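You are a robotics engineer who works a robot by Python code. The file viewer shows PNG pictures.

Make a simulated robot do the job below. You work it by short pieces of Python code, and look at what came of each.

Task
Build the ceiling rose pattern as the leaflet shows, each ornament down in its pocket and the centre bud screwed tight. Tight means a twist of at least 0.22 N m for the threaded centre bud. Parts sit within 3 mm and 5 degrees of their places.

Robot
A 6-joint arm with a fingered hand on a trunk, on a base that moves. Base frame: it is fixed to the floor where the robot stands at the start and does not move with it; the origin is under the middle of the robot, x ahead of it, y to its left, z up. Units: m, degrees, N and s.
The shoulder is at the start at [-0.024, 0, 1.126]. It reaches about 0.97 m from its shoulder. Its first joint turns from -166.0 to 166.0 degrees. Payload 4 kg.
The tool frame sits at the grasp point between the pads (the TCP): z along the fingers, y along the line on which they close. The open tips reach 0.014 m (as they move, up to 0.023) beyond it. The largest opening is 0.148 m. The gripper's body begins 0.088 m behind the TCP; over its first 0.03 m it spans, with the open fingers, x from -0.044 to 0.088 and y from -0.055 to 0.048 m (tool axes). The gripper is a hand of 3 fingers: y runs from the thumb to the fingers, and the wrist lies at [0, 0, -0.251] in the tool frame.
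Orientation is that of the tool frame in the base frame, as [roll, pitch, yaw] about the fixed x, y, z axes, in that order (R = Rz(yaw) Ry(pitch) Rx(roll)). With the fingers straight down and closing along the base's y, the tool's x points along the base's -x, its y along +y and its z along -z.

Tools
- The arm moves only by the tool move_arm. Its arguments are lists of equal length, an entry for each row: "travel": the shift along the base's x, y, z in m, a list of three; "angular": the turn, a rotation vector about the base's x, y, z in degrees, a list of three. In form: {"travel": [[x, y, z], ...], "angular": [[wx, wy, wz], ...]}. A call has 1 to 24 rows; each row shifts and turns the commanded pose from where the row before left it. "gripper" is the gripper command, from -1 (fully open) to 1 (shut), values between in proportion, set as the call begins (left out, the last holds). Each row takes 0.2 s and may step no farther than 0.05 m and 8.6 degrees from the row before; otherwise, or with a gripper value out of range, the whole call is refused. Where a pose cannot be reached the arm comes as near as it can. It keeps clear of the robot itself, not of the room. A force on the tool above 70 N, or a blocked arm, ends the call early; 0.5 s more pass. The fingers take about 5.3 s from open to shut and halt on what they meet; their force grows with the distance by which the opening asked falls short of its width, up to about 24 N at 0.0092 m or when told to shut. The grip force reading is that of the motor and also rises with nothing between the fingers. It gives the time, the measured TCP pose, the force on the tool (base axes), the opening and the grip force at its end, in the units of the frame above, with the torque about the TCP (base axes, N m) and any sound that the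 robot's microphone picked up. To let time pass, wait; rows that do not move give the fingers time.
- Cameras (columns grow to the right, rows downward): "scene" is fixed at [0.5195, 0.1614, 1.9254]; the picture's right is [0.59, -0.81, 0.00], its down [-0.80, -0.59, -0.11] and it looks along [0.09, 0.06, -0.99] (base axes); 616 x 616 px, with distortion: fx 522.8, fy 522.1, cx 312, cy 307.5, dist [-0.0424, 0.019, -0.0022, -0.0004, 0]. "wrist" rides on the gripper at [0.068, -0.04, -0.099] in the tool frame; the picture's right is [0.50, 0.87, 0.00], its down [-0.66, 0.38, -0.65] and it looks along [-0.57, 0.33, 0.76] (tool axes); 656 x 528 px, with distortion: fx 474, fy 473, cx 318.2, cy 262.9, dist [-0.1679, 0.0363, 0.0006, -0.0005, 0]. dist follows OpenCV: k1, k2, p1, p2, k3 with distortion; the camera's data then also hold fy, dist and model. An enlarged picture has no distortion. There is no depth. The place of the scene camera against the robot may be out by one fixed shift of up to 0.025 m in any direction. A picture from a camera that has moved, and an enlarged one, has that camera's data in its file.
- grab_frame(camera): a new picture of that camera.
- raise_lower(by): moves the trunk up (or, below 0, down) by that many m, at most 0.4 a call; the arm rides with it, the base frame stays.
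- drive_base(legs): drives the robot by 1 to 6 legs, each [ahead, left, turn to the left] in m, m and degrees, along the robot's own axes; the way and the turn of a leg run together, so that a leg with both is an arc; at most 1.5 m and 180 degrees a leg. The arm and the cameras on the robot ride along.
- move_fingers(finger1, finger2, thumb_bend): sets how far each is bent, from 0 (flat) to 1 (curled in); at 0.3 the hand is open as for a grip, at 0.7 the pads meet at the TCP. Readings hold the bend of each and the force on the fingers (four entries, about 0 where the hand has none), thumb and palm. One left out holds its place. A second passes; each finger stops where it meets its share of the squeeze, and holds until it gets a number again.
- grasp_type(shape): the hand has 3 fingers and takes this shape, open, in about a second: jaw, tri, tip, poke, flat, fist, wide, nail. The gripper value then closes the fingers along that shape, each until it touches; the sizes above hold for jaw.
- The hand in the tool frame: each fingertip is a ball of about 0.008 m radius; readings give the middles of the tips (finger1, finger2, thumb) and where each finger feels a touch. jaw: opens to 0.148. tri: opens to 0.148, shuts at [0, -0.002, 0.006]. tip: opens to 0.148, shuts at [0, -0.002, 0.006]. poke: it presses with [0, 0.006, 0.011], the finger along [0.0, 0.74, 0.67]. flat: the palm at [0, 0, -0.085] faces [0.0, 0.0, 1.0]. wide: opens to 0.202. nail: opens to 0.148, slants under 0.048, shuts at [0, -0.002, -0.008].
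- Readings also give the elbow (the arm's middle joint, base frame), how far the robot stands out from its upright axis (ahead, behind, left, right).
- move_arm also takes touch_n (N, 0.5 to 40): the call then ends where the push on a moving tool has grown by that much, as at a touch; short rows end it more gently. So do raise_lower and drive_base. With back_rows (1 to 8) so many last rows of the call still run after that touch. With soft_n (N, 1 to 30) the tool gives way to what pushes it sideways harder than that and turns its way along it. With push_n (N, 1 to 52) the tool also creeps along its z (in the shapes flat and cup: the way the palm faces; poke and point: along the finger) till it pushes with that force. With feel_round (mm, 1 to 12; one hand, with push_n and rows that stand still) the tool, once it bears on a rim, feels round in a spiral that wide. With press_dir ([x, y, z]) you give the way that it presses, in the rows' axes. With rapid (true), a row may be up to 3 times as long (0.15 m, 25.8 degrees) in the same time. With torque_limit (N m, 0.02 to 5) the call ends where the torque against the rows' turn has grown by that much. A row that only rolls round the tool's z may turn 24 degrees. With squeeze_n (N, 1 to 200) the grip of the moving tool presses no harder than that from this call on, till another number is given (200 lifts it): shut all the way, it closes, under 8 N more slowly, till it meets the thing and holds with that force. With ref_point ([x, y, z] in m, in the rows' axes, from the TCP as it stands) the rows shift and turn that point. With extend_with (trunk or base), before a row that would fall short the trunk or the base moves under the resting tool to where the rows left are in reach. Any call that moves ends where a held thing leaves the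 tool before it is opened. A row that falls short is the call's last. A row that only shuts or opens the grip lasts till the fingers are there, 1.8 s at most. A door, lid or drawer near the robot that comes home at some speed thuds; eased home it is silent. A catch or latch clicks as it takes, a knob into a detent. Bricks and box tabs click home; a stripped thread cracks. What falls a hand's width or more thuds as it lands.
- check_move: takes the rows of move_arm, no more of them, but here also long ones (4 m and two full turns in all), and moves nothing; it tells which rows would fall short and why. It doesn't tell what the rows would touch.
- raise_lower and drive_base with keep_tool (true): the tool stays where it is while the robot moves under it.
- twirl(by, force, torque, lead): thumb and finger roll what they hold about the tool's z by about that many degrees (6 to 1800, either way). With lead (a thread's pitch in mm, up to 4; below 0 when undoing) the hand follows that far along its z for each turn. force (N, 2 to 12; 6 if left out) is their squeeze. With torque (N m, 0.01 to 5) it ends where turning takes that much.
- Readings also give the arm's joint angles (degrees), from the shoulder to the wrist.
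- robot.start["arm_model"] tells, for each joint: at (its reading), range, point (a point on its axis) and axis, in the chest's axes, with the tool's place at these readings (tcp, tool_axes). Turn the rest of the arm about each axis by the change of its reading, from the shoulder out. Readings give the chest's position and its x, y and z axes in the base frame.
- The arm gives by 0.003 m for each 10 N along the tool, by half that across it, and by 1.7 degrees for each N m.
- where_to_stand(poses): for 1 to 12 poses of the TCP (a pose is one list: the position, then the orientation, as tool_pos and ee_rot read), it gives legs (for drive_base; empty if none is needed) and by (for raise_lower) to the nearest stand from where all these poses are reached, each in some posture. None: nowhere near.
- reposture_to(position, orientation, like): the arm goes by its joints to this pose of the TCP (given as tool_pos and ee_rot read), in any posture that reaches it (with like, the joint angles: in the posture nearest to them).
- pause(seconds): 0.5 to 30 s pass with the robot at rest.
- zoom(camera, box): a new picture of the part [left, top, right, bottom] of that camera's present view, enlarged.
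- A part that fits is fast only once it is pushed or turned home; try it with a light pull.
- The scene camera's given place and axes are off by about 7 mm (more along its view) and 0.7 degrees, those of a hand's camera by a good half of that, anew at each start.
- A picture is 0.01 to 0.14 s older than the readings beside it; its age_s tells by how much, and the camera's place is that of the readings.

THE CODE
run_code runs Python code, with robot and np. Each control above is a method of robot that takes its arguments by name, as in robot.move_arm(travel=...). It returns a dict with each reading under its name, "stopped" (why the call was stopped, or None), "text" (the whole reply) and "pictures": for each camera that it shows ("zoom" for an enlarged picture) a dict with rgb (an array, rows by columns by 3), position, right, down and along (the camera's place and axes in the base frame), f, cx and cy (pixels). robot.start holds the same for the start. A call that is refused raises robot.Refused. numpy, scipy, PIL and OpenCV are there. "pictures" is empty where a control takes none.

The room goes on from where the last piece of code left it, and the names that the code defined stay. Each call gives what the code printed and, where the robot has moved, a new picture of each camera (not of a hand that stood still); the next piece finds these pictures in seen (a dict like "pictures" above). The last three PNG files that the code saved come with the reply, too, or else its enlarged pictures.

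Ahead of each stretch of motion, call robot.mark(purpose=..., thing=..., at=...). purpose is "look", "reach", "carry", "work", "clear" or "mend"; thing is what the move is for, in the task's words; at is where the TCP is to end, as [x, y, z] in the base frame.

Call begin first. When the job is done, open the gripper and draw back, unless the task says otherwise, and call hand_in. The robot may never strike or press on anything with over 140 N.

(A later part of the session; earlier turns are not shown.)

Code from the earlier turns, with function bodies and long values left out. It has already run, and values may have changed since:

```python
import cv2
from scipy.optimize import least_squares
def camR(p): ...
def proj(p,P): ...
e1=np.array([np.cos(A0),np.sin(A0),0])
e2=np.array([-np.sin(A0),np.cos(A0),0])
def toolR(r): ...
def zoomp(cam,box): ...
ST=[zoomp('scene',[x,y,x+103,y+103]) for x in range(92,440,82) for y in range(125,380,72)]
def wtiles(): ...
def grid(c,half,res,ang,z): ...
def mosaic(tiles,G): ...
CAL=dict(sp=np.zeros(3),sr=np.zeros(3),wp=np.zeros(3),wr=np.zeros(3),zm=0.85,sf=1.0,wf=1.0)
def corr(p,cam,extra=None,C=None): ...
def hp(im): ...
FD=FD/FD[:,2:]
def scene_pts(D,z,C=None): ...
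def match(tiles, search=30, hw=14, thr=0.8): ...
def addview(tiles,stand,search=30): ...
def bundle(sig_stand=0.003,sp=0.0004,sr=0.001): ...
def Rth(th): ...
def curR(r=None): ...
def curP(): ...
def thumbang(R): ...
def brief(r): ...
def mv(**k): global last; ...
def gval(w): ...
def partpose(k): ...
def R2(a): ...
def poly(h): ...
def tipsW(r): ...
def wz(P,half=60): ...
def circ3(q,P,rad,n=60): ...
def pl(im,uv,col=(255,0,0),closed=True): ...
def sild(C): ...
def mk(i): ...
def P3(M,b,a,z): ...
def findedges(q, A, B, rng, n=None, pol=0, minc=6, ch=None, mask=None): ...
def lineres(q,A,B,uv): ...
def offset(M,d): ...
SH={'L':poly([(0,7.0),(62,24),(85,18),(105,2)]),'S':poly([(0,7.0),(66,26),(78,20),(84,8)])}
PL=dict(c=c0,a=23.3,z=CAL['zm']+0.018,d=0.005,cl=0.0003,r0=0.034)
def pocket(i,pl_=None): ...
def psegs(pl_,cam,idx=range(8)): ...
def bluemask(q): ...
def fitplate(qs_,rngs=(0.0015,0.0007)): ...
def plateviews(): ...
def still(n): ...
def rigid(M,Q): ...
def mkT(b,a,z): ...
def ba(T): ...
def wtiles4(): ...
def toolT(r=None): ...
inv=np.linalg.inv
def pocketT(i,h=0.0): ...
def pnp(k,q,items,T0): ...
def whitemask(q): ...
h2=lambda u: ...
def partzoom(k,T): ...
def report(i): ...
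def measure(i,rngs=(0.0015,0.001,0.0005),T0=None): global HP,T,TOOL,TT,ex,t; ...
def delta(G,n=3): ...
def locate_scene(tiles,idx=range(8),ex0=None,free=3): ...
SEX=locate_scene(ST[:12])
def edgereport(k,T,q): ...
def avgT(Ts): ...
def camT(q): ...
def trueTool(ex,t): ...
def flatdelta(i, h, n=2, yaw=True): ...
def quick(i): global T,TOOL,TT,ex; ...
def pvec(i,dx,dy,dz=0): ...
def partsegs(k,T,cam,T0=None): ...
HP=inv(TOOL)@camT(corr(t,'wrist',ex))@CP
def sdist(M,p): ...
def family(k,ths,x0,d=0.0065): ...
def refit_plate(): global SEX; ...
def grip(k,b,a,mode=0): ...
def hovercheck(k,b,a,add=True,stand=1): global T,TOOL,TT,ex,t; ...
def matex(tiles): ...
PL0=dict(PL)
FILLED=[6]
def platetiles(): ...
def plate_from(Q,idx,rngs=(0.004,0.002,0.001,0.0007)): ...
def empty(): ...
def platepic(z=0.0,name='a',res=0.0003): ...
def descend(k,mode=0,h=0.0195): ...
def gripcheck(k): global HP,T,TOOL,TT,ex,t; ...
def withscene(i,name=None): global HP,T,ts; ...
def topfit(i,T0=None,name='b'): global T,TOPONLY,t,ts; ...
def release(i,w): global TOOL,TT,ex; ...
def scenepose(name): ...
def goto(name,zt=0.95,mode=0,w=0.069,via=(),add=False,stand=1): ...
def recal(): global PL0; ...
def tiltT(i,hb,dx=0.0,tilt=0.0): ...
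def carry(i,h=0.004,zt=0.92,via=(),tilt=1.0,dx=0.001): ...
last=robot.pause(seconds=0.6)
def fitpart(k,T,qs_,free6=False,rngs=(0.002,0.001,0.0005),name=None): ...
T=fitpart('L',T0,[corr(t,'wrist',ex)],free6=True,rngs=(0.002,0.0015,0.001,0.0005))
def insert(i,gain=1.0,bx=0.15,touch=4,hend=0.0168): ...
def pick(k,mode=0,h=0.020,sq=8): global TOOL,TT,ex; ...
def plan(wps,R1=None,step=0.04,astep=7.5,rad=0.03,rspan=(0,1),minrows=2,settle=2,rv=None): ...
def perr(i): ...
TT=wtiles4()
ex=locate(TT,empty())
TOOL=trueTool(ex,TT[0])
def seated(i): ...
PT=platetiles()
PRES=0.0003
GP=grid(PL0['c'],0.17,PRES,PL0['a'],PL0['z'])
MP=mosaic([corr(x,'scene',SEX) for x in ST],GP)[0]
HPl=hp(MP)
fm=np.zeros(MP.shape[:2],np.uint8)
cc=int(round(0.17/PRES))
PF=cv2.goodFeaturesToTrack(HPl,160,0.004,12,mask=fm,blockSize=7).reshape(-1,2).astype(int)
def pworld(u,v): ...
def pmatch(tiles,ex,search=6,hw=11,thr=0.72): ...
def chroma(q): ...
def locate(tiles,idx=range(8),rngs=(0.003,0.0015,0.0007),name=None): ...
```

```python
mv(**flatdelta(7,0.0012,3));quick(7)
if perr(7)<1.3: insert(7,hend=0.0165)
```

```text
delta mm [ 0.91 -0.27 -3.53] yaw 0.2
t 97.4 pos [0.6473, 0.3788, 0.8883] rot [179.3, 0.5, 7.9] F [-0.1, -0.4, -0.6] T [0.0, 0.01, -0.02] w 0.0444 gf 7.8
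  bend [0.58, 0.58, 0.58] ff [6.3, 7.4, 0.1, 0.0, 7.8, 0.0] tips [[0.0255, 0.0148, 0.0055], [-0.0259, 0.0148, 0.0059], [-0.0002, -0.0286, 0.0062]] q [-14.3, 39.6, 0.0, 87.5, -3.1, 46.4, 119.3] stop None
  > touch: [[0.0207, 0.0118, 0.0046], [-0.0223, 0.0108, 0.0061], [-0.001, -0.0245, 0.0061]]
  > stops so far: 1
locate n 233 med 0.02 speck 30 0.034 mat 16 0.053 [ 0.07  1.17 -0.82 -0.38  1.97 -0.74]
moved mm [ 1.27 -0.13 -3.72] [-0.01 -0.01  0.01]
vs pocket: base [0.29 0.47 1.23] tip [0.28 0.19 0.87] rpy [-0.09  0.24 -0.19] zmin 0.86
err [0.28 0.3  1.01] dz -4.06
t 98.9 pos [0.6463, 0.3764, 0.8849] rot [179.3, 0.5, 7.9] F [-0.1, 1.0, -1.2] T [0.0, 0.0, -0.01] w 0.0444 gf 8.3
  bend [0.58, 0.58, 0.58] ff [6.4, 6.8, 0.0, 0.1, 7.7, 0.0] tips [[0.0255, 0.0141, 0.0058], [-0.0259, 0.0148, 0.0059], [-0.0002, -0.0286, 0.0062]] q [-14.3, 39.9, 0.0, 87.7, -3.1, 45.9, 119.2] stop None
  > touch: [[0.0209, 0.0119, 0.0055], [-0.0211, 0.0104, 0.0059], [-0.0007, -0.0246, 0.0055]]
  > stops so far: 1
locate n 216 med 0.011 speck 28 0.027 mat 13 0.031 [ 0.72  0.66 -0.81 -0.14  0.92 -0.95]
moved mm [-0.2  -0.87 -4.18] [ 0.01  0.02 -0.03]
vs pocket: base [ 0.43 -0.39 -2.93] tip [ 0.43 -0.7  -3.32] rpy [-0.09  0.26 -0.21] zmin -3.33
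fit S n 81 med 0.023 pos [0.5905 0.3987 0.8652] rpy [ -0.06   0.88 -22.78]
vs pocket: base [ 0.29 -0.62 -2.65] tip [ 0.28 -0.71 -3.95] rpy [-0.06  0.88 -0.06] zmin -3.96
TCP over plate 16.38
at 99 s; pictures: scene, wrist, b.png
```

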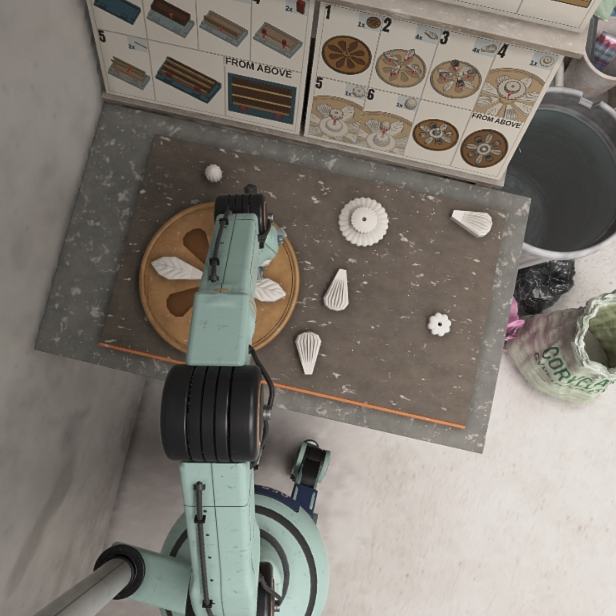

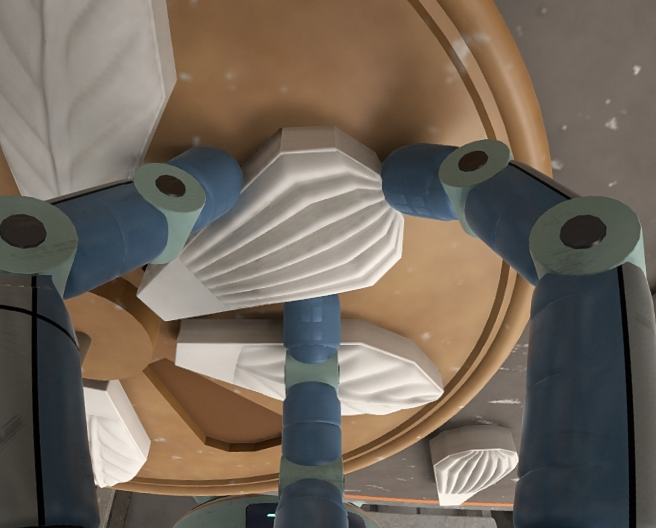

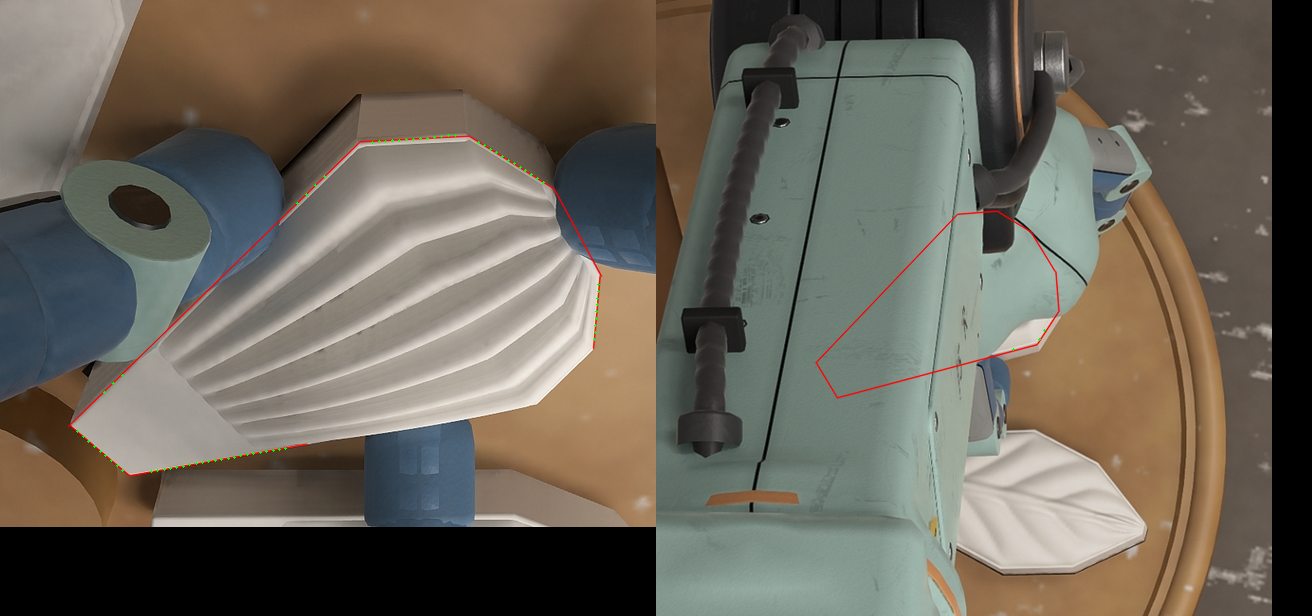

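```python
release(7,0.057)
if seated(7):
    goto('S1',zt=0.935,mode=1,w=0.061)
```

```text
t 100.6 pos [0.648, 0.3773, 0.8867] rot [179.3, 0.4, 7.9] F [-0.4, -0.2, -0.4] T [-0.01, -0.01, 0.01] w 0.0571 gf 0.0
  bend [0.55, 0.55, 0.55] ff [0.0, 0.1, 0.0, 0.0, 0.0, 0.0] tips [[0.0315, 0.018, 0.0059], [-0.0315, 0.0173, 0.0064], [0.0005, -0.0355, 0.0057]] q [-14.3, 39.6, 0.0, 87.6, -3.1, 46.1, 119.2] stop None
  > stops so far: 1
locate n 273 med 0.014 speck 28 0.041 mat 18 0.04 [ 0.67  1.42 -0.72  0.65 -1.63  1.63]
fit S n 113 med 0.034 pos [0.5905 0.3988 0.8636] rpy [  0.87   0.56 -22.55]
vs pocket: base [ 0.19 -0.54 -4.23] tip [ 0.18 -0.3  -5.05] rpy [0.87 0.56 0.16] zmin -5.29
TCP over plate 19.06
fit S n 83 med 0.103 pos [0.5104 0.1548 0.8509] rpy [ 0.    0.   36.12]
t 103.6 pos [0.5588, 0.1896, 0.9006] rot [-179.8, 0.0, 66.0] F [0.2, 0.1, 0.1] T [-0.02, -0.01, 0.01] w 0.0604 gf 0.2
  bend [0.54, 0.54, 0.54] ff [0.1, 0.0, 0.0, 0.1, 0.0, 0.0] tips [[0.0324, 0.0192, 0.006], [-0.0327, 0.0195, 0.0057], [-0.0005, -0.0381, 0.0062]] q [0.9, 20.4, 0.0, 124.2, 0.6, 28.0, 43.3] stop None
  > mean force: [0.22, 0.21, -0.09]
  > stops so far: 1
mat n 75 med 0.021 [ 0.19  0.94 -0.22  0.21  1.43  0.51]
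fit S n 159 med 0.055 pos [0.5107 0.1543 0.8509] rpy [ 0.    0.   36.36]
TCP in part [0.0595 0.0014 0.0489] 119.64998926426608
at 104 s; pictures: scene, wrist, c.png, b.png
```

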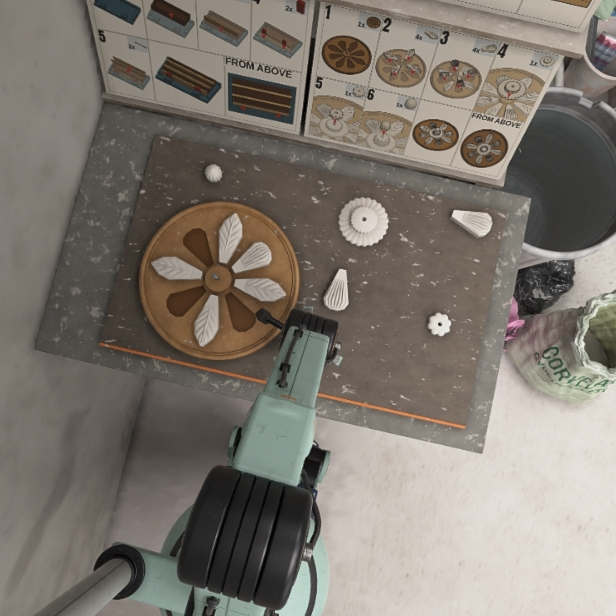

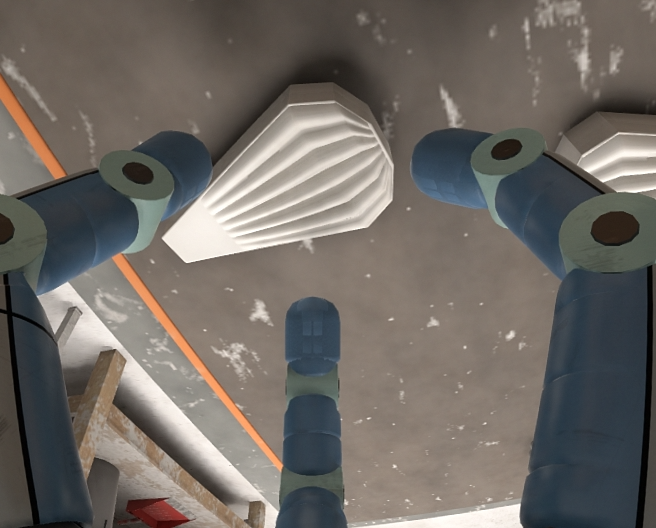

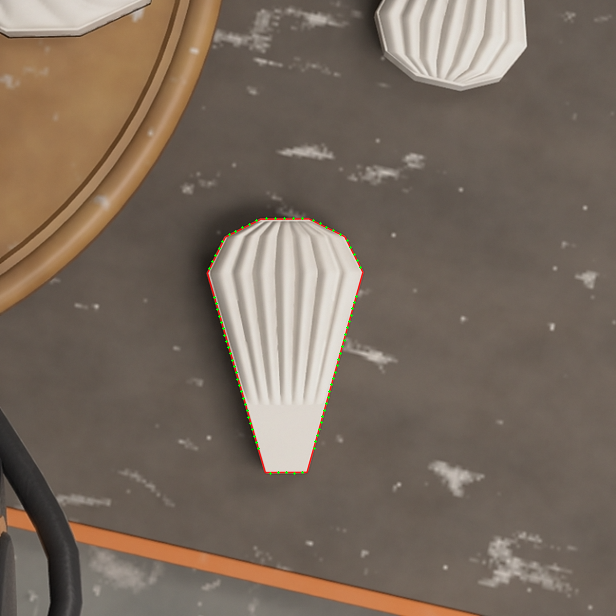

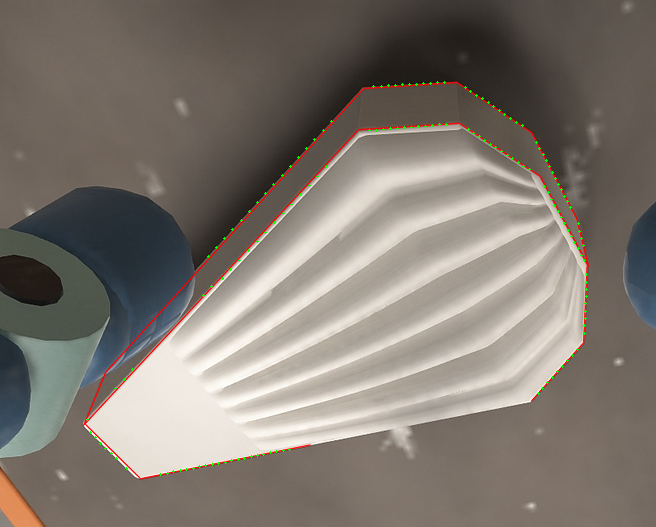

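```python
def gripok(k):
    p=inv(HP)[:3,3];return min(np.array(last['finger forces'])[[0,1,4]])>2 and abs(p[0]-0.060)<0.004 and abs(p[1])<0.004 and 0.017<p[2]<0.0215
PT=platetiles();plate_from([corr(x,'scene',SEX) for x in PT],empty(),(0.002,0.001,0.0007))
if pick('S',mode=1,h=0.0205) and gripok('S'):
    carry(1,h=0.005,zt=0.968,dx=0.0,tilt=0.3);measure(1,rngs=(0.002,0.0015,0.001,0.0005));withscene(1,'b')
```

```text
plate n 210 med 0.028 [559.15 412.53] 22.29 from start mm [  2.91 -10.37] -0.72
d [  1.2036  -0.8537 -28.4442] [-0.1359 -0.2461  0.3501]
t 105.1 pos [0.5582, 0.1882, 0.8721] rot [179.8, 0.0, 66.5] F [-0.6, 0.1, 0.0] T [0.01, 0.01, -0.01] w 0.0604 gf 0.0
  bend [0.54, 0.54, 0.54] ff [0.0, 0.0, 0.0, 0.0, 0.1, 0.1] tips [[0.0324, 0.0192, 0.006], [-0.0327, 0.0195, 0.0057], [-0.0005, -0.0381, 0.0062]] q [0.9, 24.2, 0.0, 124.7, 0.1, 23.3, 43.2] stop None
  > stops so far: 1
mat n 64 med 0.017 [ 0.33  0.84 -0.55  0.67  0.48  0.52]
height error mm -0.15 [0.152, 0.0417, 1.1304]
t 107.3 pos [0.5598, 0.1898, 0.8716] rot [179.8, 0.0, 66.5] F [0.8, 0.3, 0.5] T [0.0, -0.01, 0.06] w 0.0449 gf 7.8
  bend [0.58, 0.58, 0.58] ff [7.6, 6.5, 0.0, 0.1, 6.8, 0.0] tips [[0.0256, 0.0151, 0.0056], [-0.0263, 0.0145, 0.005], [-0.0003, -0.0299, 0.0065]] q [0.9, 24.3, 0.0, 124.7, 0.1, 23.2, 43.2] stop None
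  > mean force: [0.28, 0.03, 0.3]
  > touch: [[0.0209, 0.013, 0.0061], [-0.022, 0.0107, 0.005], [-0.001, -0.0241, 0.0061]]
  > stops so far: 1
mat n 64 med 0.021 [-0.71  1.37 -0.94 -0.05  1.28 -2.19]
fit S n 109 med 0.063 pos [0.5104 0.1531 0.8512] rpy [ 0.    0.   36.69]
fit S n 112 med 0.021 pos [0.51   0.1538 0.8519] rpy [ 0.74  0.08 36.33]
TCP in part [0.0596 0.001  0.0191] 120.23023002688143
t 111.0 pos [0.5932, 0.4969, 0.8936] rot [178.9, -0.1, 97.4] F [0.0, 1.0, -1.1] T [0.04, 0.01, 0.0] w 0.045 gf 8.2
  bend [0.58, 0.59, 0.58] ff [7.6, 6.3, 0.0, 0.0, 7.5, 0.0] tips [[0.0256, 0.0151, 0.0056], [-0.0263, 0.0145, 0.005], [-0.0003, -0.0299, 0.0065]] q [-26.8, 43.8, 0.0, 79.0, -5.3, 49.5, 43.4] stop None
  > mean force: [0.09, 0.28, -0.51]
  > touch: [[0.0208, 0.0123, 0.007], [-0.022, 0.0114, 0.005], [-0.0016, -0.0241, 0.0059]]
  > stops so far: 1
locate n 244 med 0.019 speck 26 0.065 mat 34 0.03 [-0.25  0.09  1.06  0.15  0.8   0.85]
fit S n 119 med 0.018 pos [0.5705 0.4423 0.8723] rpy [-0.17 -0.48 68.  ]
in-hand change mm [ 0.02  0.29 -0.08] [-0.08 -0.12  0.79]
vs pocket: base [-2.13  1.02  4.49] tip [-2.14  2.07  5.19] rpy [-0.17 -0.48  0.71] zmin 4.47
fit S n 173 med 0.038 pos [0.5705 0.4423 0.8723] rpy [-0.42 -0.45 67.93]
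vs pocket: base [-2.16  1.04  4.49] tip [-2.17  1.98  5.16] rpy [-0.42 -0.45  0.64] zmin 4.44
at 111 s; pictures: scene, wrist, b.png
```

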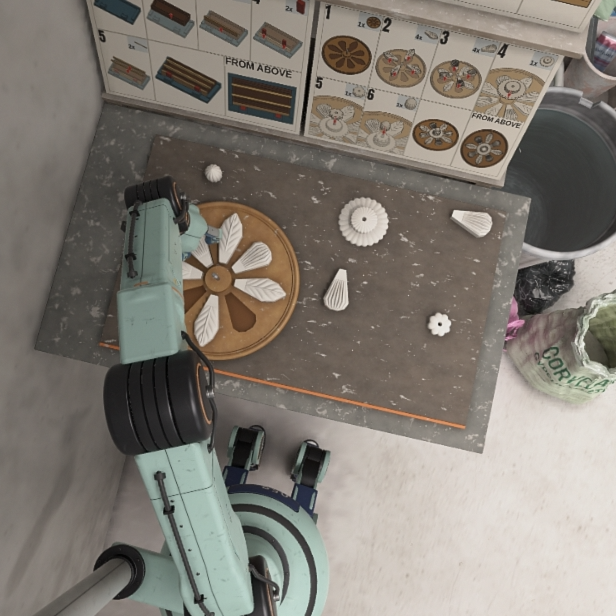

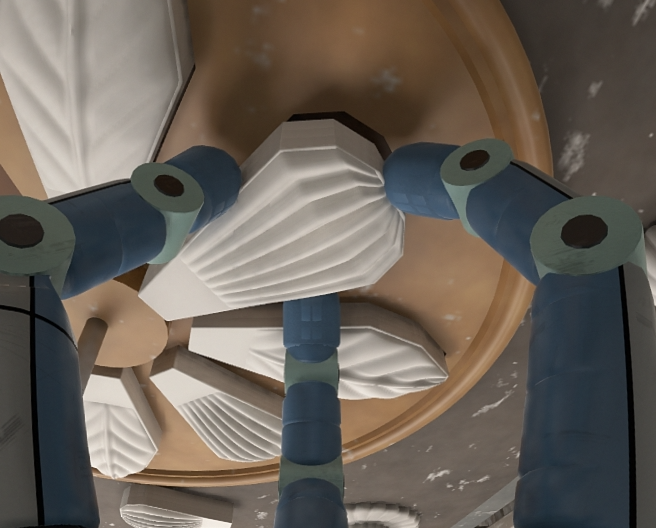

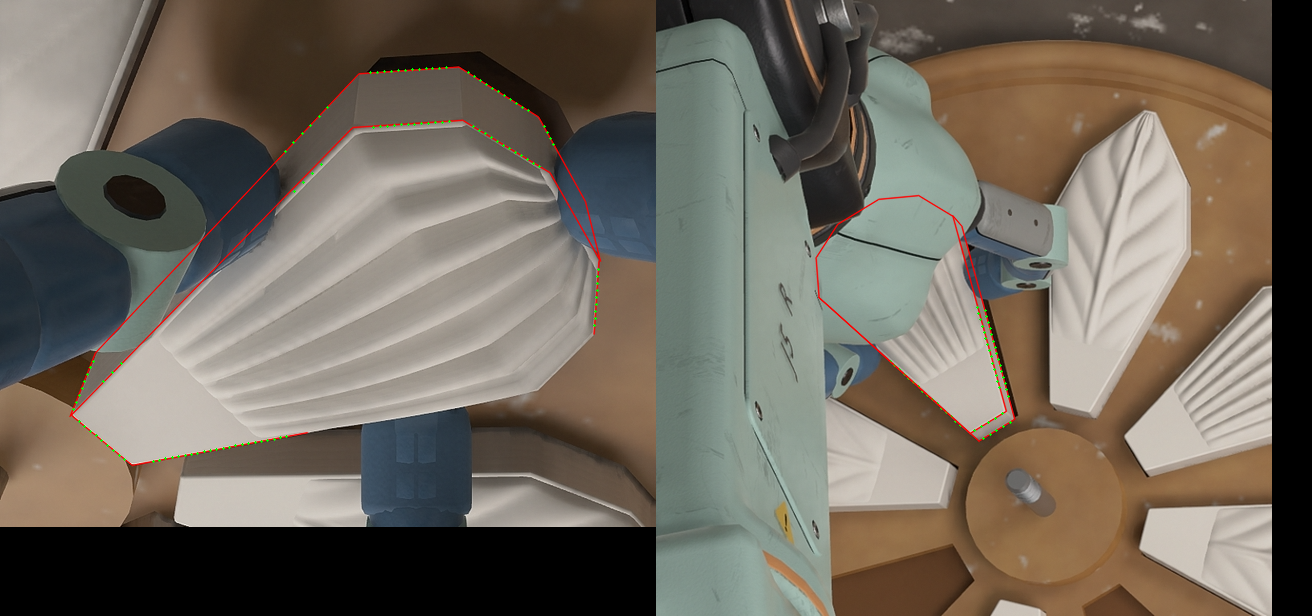

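```python
mv(**flatdelta(1,0.0012,3));quick(1)
if perr(1)<1.3: insert(1,hend=0.0165)
```

```text
delta mm [ 2.42  1.34 -3.7 ] yaw -0.64
t 112.0 pos [0.594, 0.4987, 0.8864] rot [179.0, -0.1, 96.9] F [0.2, 0.3, -0.6] T [0.01, -0.02, 0.01] w 0.045 gf 7.6
  bend [0.58, 0.59, 0.58] ff [7.5, 6.2, 0.0, 0.0, 7.6, 0.0] tips [[0.0256, 0.0151, 0.0056], [-0.0263, 0.0145, 0.005], [-0.0003, -0.0299, 0.0065]] q [-26.8, 44.7, 0.0, 78.4, -5.4, 49.4, 43.9] stop None
  > touch: [[0.0204, 0.0114, 0.0052], [-0.0218, 0.0108, 0.0044], [-0.0009, -0.0229, 0.0052]]
  > stops so far: 1
locate n 211 med 0.017 speck 27 0.052 mat 28 0.032 [-0.87 -0.17 -1.49  0.05  0.94  0.08]
moved mm [ 1.93  1.38 -5.63] [-0.02  0.01 -0.5 ]
vs pocket: base [-0.16  0.31 -1.12] tip [-0.16  0.53 -0.48] rpy [-0.42 -0.43  0.15] zmin -1.17
err [-0.16  0.44 -0.74] dz -2.09
t 112.9 pos [0.5953, 0.4999, 0.8855] rot [179.0, -0.1, 96.9] F [-0.8, 0.4, 0.2] T [-0.05, 0.0, 0.02] w 0.0448 gf 8.4
  bend [0.58, 0.58, 0.58] ff [6.4, 6.4, 0.0, 0.0, 7.3, 0.0] tips [[0.0256, 0.0151, 0.0056], [-0.0253, 0.0136, 0.0061], [-0.0003, -0.0299, 0.0065]] q [-26.7, 44.9, 0.0, 78.1, -5.4, 49.4, 43.8] stop None
  > touch: [[0.0209, 0.0136, 0.0059], [-0.0213, 0.0103, 0.0066], [-0.0012, -0.0242, 0.0062]]
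  > stops so far: 1
locate n 215 med 0.019 speck 26 0.042 mat 31 0.019 [ 0.18 -0.11 -0.79 -0.48 -0.55 -1.32]
moved mm [ 0.78  0.61 -1.01] [ 0.01 -0.    0.03]
vs pocket: base [ 0.71 -0.2  -2.14] tip [ 0.71  0.06 -1.49] rpy [-0.42 -0.45  0.17] zmin -2.19
fit S n 111 med 0.011 pos [0.5718 0.4446 0.8655] rpy [-0.23 -0.83 66.4 ]
vs pocket: base [ 0.48  0.76 -2.32] tip [ 0.46 -0.54 -1.11] rpy [-0.23 -0.83 -0.88] zmin -2.35
TCP over plate 17.57
at 113 s; pictures: scene, wrist, b.png
```

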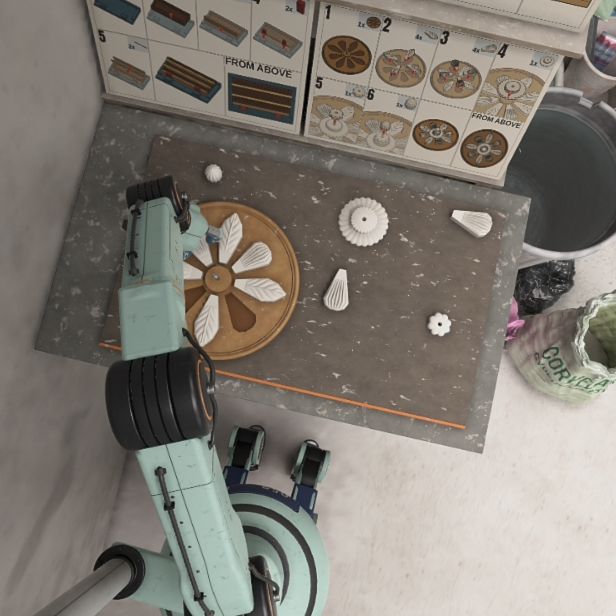

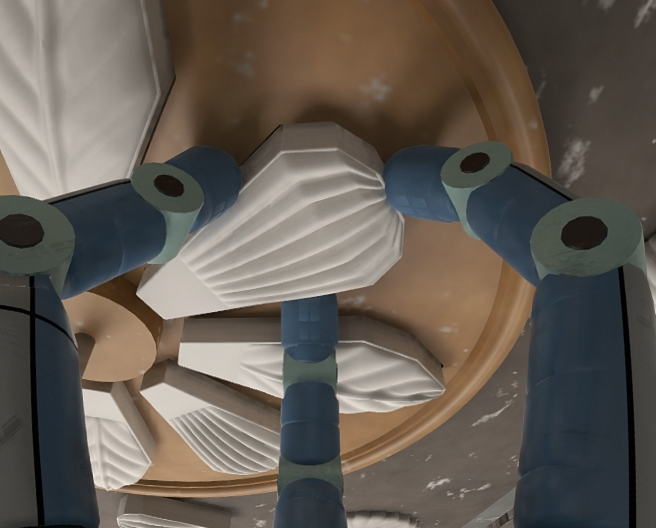

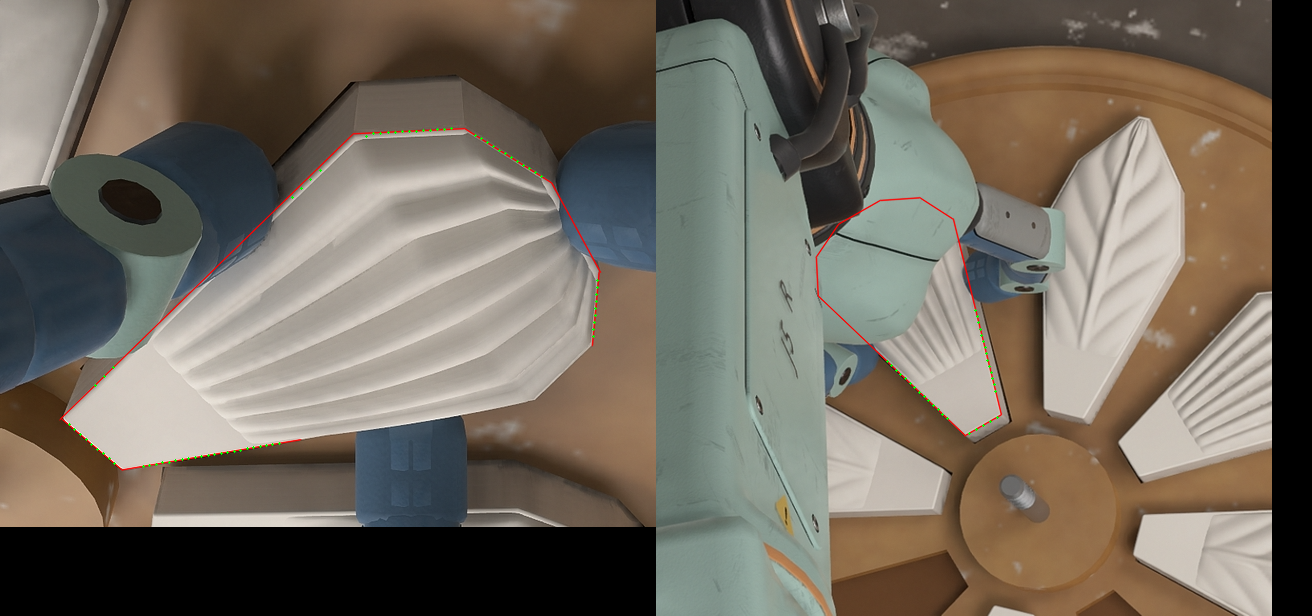

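```python
def release(i,w):
    global TT,ex,TOOL
    dz=min(0,PL['z']+0.0166-TOOL[2,3])
    robot.mark(purpose='clear',thing=('leaf','shell')[i%2]+' ornament',at=(curP()+[0,0,0.035]).tolist())
    mv(travel=[[0,0,dz],[0,0,0],[0,0,0.0007],[0,0,0.001]],angular=[[0,0,0]]*4,gripper=gval(w))
    if i not in FILLED: FILLED.append(i)
    TT=wtiles4();ex=locate(TT,empty());TOOL=trueTool(ex,TT[0]);topfit(i,pocketT(i,-0.0043))
release(1,0.057)
if seated(1):
    goto('S2',zt=0.955,mode=0,w=0.061)
    PT=platetiles();plate_from([corr(x,'scene',SEX) for x in PT],empty(),(0.002,0.001,0.0007));platepic(0.0107)
```

```text
t 113.9 pos [0.5965, 0.4989, 0.8881] rot [178.9, -0.1, 96.9] F [0.3, -0.3, 0.6] T [0.0, -0.01, -0.01] w 0.0569 gf 0.1
  bend [0.55, 0.55, 0.55] ff [0.0, 0.0, 0.0, 0.1, 0.1, 0.0] tips [[0.0321, 0.0177, 0.0061], [-0.0323, 0.0177, 0.0061], [0.0002, -0.0353, 0.0062]] q [-26.7, 44.8, 0.0, 78.1, -5.3, 49.5, 43.8] stop None
  > stops so far: 1
locate n 273 med 0.018 speck 27 0.052 mat 36 0.037 [-1.04  0.33  0.61 -1.95  1.35  1.17]
fit S n 148 med 0.02 pos [0.5718 0.4444 0.8637] rpy [ 0.41 -0.27 66.72]
vs pocket: base [ 0.29  0.67 -4.12] tip [ 0.28 -0.16 -3.72] rpy [ 0.41 -0.27 -0.57] zmin -4.17
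TCP over plate 18.78
fit S n 92 med 0.066 pos [0.7231 0.2221 0.8509] rpy [   0.      0.   -157.01]
t 116.8 pos [0.6666, 0.1975, 0.8973] rot [-179.9, -0.4, 113.0] F [-0.2, -0.8, -0.7] T [0.02, -0.01, -0.02] w 0.0605 gf 0.0
  bend [0.53, 0.53, 0.54] ff [0.1, 0.1, 0.0, 0.1, 0.0, 0.0] tips [[0.0331, 0.0188, 0.0057], [-0.0339, 0.0196, 0.0065], [0.0004, -0.0378, 0.0062]] q [4.3, 31.2, 0.0, 102.5, 1.4, 38.8, -7.5] stop None
  > mean force: [0.57, -0.25, 0.1]
  > stops so far: 1
mat n 125 med 0.024 [ 0.26  0.56  0.08  0.2  -0.29 -0.05]
fit S n 163 med 0.063 pos [0.7232 0.2216 0.8509] rpy [   0.      0.   -157.22]
TCP in part [ 0.0617 -0.001   0.0463] 0.24610541068906855
plate n 131 med 0.033 [559.07 412.64] 22.36 from start mm [  2.83 -10.27] -0.65
at 117 s; pictures: scene, wrist, c.png, b.png, a.png
```

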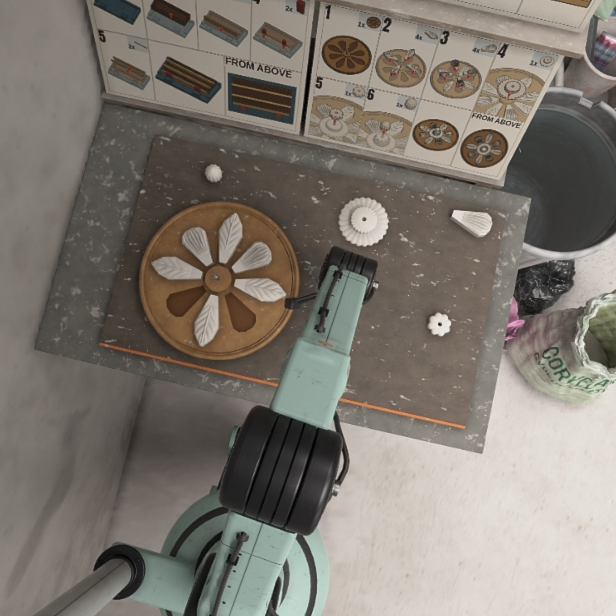

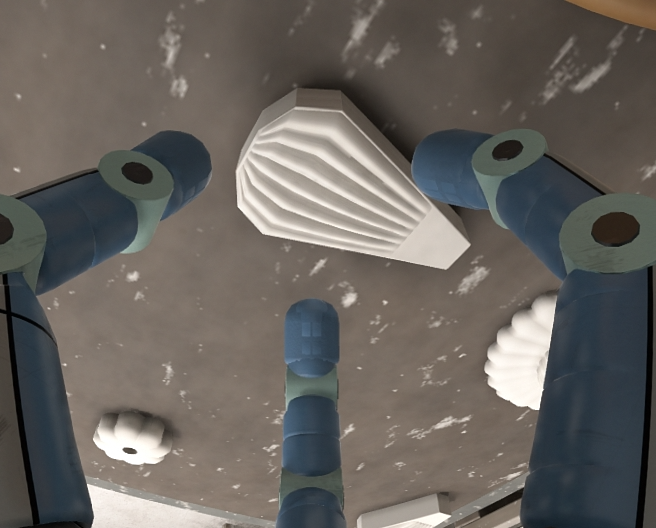

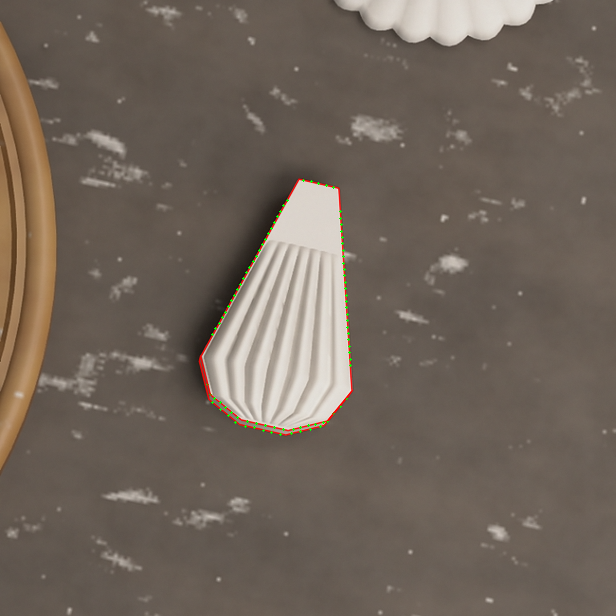

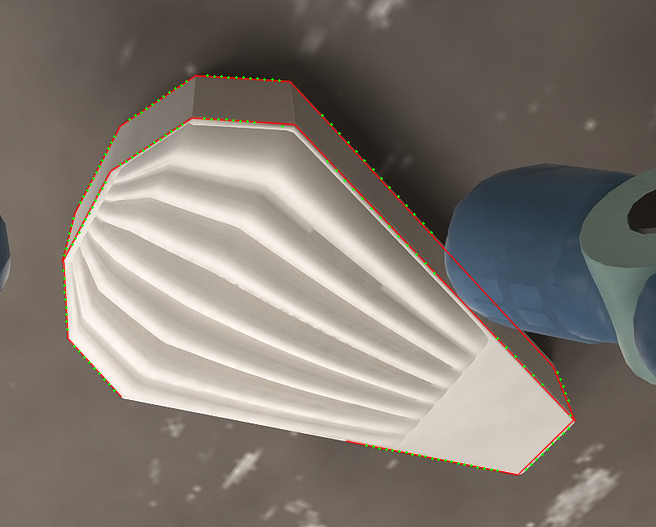

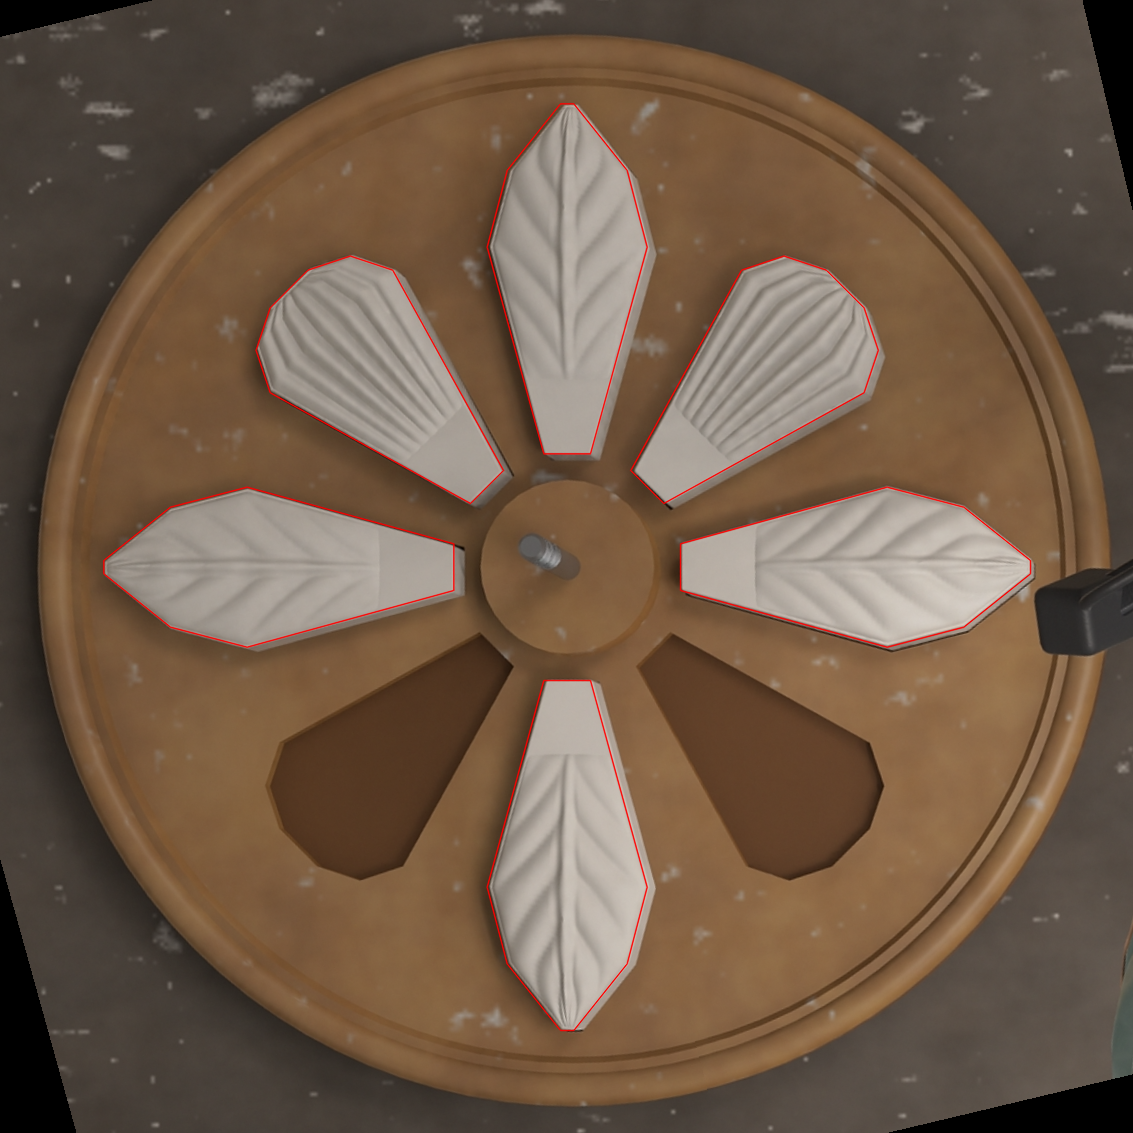

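```python
PL.update(c=np.array([0.55915,0.41253]),a=22.285);PTREF=PT
if pick('S',mode=0,h=0.0205) and gripok('S'):
    carry(3,h=0.005,zt=0.968,dx=0.0,tilt=0.3);measure(3,rngs=(0.002,0.0015,0.001,0.0005));withscene(3,'b')
```

```text
d [  1.9796  -0.264  -25.7782] [-0.2049 -0.1925 -0.2459]
t 118.4 pos [0.6686, 0.2001, 0.8716] rot [179.9, 0.2, 113.0] F [0.6, -0.1, -0.2] T [-0.03, 0.01, 0.02] w 0.0605 gf 0.1
  bend [0.53, 0.53, 0.54] ff [0.0, 0.1, 0.0, 0.1, 0.0, 0.0] tips [[0.0331, 0.0188, 0.0057], [-0.0339, 0.0196, 0.0065], [0.0004, -0.0378, 0.0062]] q [3.9, 34.2, 0.0, 102.2, 0.5, 35.9, -6.5] stop None
  > stops so far: 1
mat n 107 med 0.021 [-0.49  0.95 -0.65 -0.97  0.05  0.79]
height error mm -0.01 [0.152, 0.0417, 1.1304]
t 120.5 pos [0.6686, 0.2001, 0.8717] rot [179.9, 0.2, 113.0] F [0.3, -0.1, -0.6] T [-0.01, 0.0, -0.01] w 0.0446 gf 7.9
  bend [0.59, 0.58, 0.58] ff [6.8, 7.1, 0.1, 0.0, 7.1, 0.0] tips [[0.0251, 0.0143, 0.0051], [-0.027, 0.0148, 0.0051], [-0.0004, -0.0287, 0.0057]] q [3.9, 34.2, 0.0, 102.2, 0.5, 35.9, -6.5] stop None
  > mean force: [-0.2, -0.07, -0.14]
  > touch: [[0.0204, 0.0131, 0.0056], [-0.0208, 0.0141, 0.0053], [0.0005, -0.0223, 0.0058]]
  > stops so far: 1
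mat n 98 med 0.027 [-0.41  0.99 -0.65 -0.78 -0.28  0.92]
fit S n 126 med 0.116 pos [0.7258 0.2217 0.8512] rpy [   0.      0.   -158.01]
fit S n 127 med 0.03 pos [0.7251 0.2229 0.8527] rpy [  -0.93    0.56 -157.24]
TCP in part [ 0.061  -0.0017  0.0194] 0.25331450825791535
t 124.2 pos [0.4722, 0.4508, 0.8941] rot [-179.0, 1.3, 67.2] F [0.5, 0.4, 0.4] T [-0.03, 0.02, -0.01] w 0.0446 gf 8.3
  bend [0.59, 0.58, 0.58] ff [6.7, 7.1, 0.1, 0.1, 7.1, 0.1] tips [[0.0251, 0.0143, 0.0051], [-0.027, 0.0148, 0.0051], [-0.0004, -0.0287, 0.0057]] q [-32.8, 31.8, 0.0, 104.6, -5.5, 38.7, 80.5] stop None
  > mean force: [0.17, -0.27, -1.27]
  > touch: [[0.0199, 0.0131, 0.0055], [-0.0205, 0.0144, 0.0053], [0.0002, -0.0224, 0.0064]]
  > stops so far: 1
locate n 209 med 0.019 speck 25 0.041 mat 2 0.031 [ 0.18  1.72 -1.    0.82  3.02 -0.66]
fit S n 134 med 0.032 pos [0.5278 0.4248 0.8734] rpy [ -0.21  -0.5  156.88]
in-hand change mm [-0.02 -0.06  0.02] [-0.3  -0.01 -0.11]
vs pocket: base [-0.38  0.8   5.53] tip [-0.39  0.2   6.26] rpy [-0.21 -0.5  -0.41] zmin 5.51
fit S n 196 med 0.047 pos [0.5278 0.4245 0.8732] rpy [  0.65  -0.43 156.93]
vs pocket: base [-0.46  1.02  5.39] tip [-0.46  0.49  6.02] rpy [ 0.65 -0.43 -0.36] zmin 5.31
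at 124 s; pictures: scene, wrist, b.png
```

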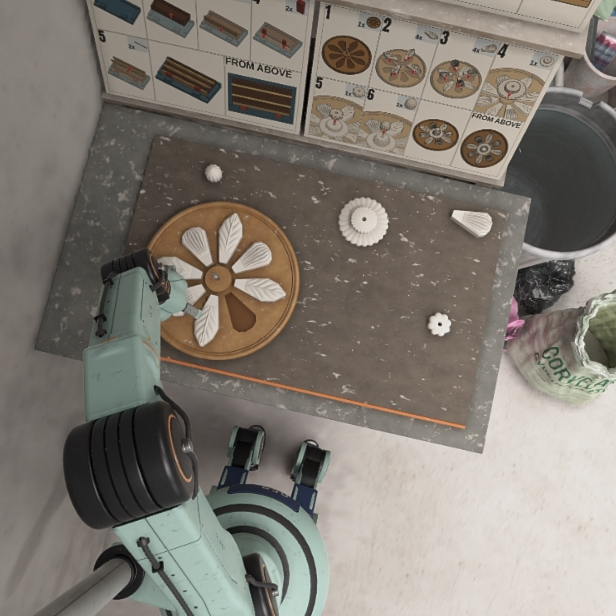

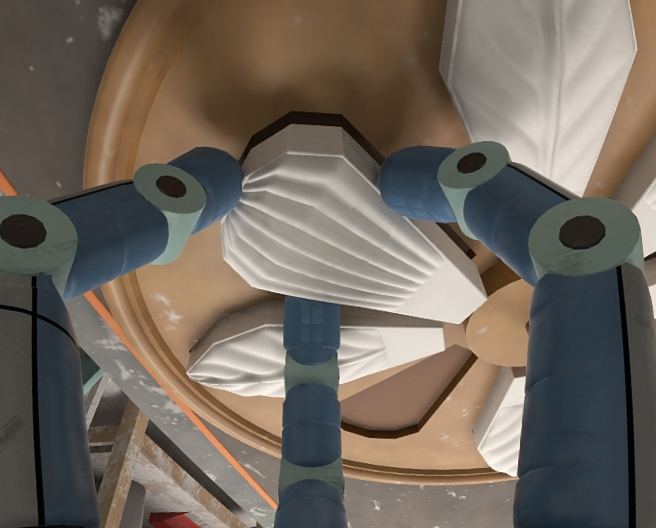

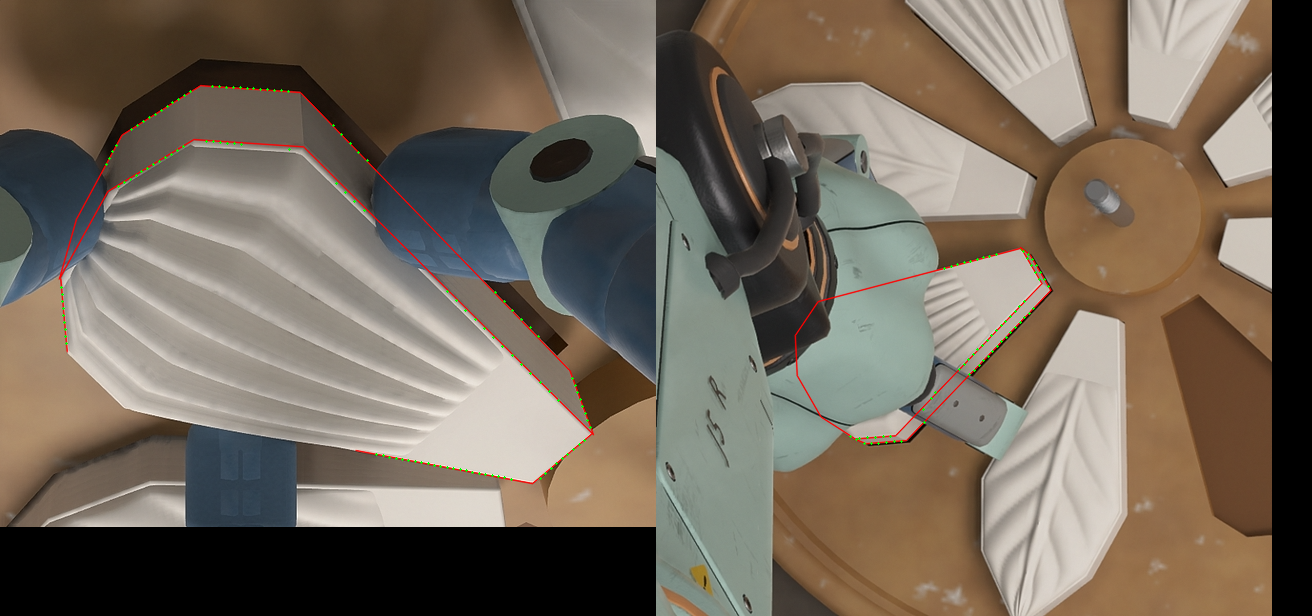

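```python
mv(**flatdelta(3,0.0013,4));quick(3)
if perr(3)<1.3: insert(3,hend=0.0165)
b,a=scenepose('S4');g,th=grip('S',b,a,0);sh=np.array(last['chest position'])+0.03*np.array(last['chest axes'][0]);print(g,th,g@e1[:2],g@e2[:2],'shoulder',sh,sh@e1,sh@e2,last['robot x, y, heading'])
for d in (0.70,0.71,0.715,0.72,0.725,0.73):
    P=np.array([*(sh[:2]+d*e1[:2]),0.8714]);print(d,robot.check_move(travel=[[0,0,0.06],(P-curP()).tolist(),[0,0,-0.06]],angular=[[0,0,0],[0,0,120],[0,0,0]])['text'].split('\n')[0][:150])
```

```text
delta mm [-0.19  0.77 -4.48] yaw 0.36
t 125.3 pos [0.4732, 0.4509, 0.889] rot [-179.0, 1.3, 67.8] F [0.6, -0.7, 0.3] T [0.02, 0.03, 0.01] w 0.0446 gf 8.3
  bend [0.59, 0.58, 0.58] ff [6.7, 7.1, 0.0, 0.0, 7.1, 0.1] tips [[0.0251, 0.0143, 0.0051], [-0.027, 0.0148, 0.0051], [-0.0004, -0.0287, 0.0057]] q [-32.7, 32.4, 0.0, 104.4, -5.6, 38.3, 80.0] stop None
  > touch: [[0.0199, 0.0124, 0.0066], [-0.0209, 0.0147, 0.0044], [0.0007, -0.0229, 0.0057]]
  > stops so far: 1
locate n 219 med 0.027 speck 29 0.045 mat 20 0.053 [-0.77  0.95 -0.9   0.36  1.39 -0.53]
moved mm [ 0.56  0.55 -4.76] [-0.03  0.01  0.53]
vs pocket: base [-0.78 -0.25  0.64] tip [-0.78 -0.01  1.26] rpy [ 0.68 -0.42  0.17] zmin 0.56
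err [-0.78 -0.11  1.01] dz -4.22
t 126.6 pos [0.4721, 0.4496, 0.8844] rot [-178.9, 1.1, 67.7] F [1.5, 0.4, 0.2] T [0.02, 0.03, -0.03] w 0.045 gf 7.8
  bend [0.59, 0.58, 0.58] ff [7.1, 6.8, 0.1, 0.1, 6.5, 0.1] tips [[0.0247, 0.0148, 0.0051], [-0.027, 0.0148, 0.0051], [-0.0003, -0.0298, 0.0053]] q [-32.8, 32.7, 0.0, 104.8, -5.7, 37.6, 80.3] stop None
  > touch: [[0.0205, 0.0127, 0.0066], [-0.021, 0.0146, 0.0047], [0.0005, -0.0234, 0.0047]]
  > stops so far: 1
locate n 209 med 0.024 speck 28 0.035 mat 16 0.063 [-0.87  1.05  0.87 -0.89  1.43 -1.1 ]
moved mm [-1.67 -0.06 -4.03] [ 0.08 -0.04 -0.03]
vs pocket: base [ 0.73  0.45 -3.38] tip [ 0.73  0.65 -2.78] rpy [ 0.6  -0.41  0.14] zmin -3.46
fit S n 124 med 0.031 pos [0.5274 0.4258 0.8643] rpy [  0.09  -0.83 157.59]
vs pocket: base [ 0.44  0.01 -3.57] tip [ 0.43  0.47 -2.35] rpy [ 0.09 -0.83  0.31] zmin -3.58
TCP over plate 16.69
fit S n 112 med 0.042 pos [0.9517 0.1066 0.8509] rpy [  0.     0.   -74.63]
[0.9676 0.0487] -74.63289075930075 0.9073310022493752 -0.33954504073237196 shoulder [0.1799 0.0523 1.1265] 0.1858979963345337 -0.023412572942880537 [0.2025, 0.06, 20.6]
0.7 every row is in reach
0.71 every row is in reach
0.715 every row is in reach
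0.72 every row is in reach
0.725 every row is in reach
0.73 would fall short: row 2, 3 (row 2: the arm is stretched; short by 0.008 m and 2.0 degrees; no clear posture reaches the last pose from here; it does w
at 127 s; pictures: scene, wrist, b.png, c.png
```

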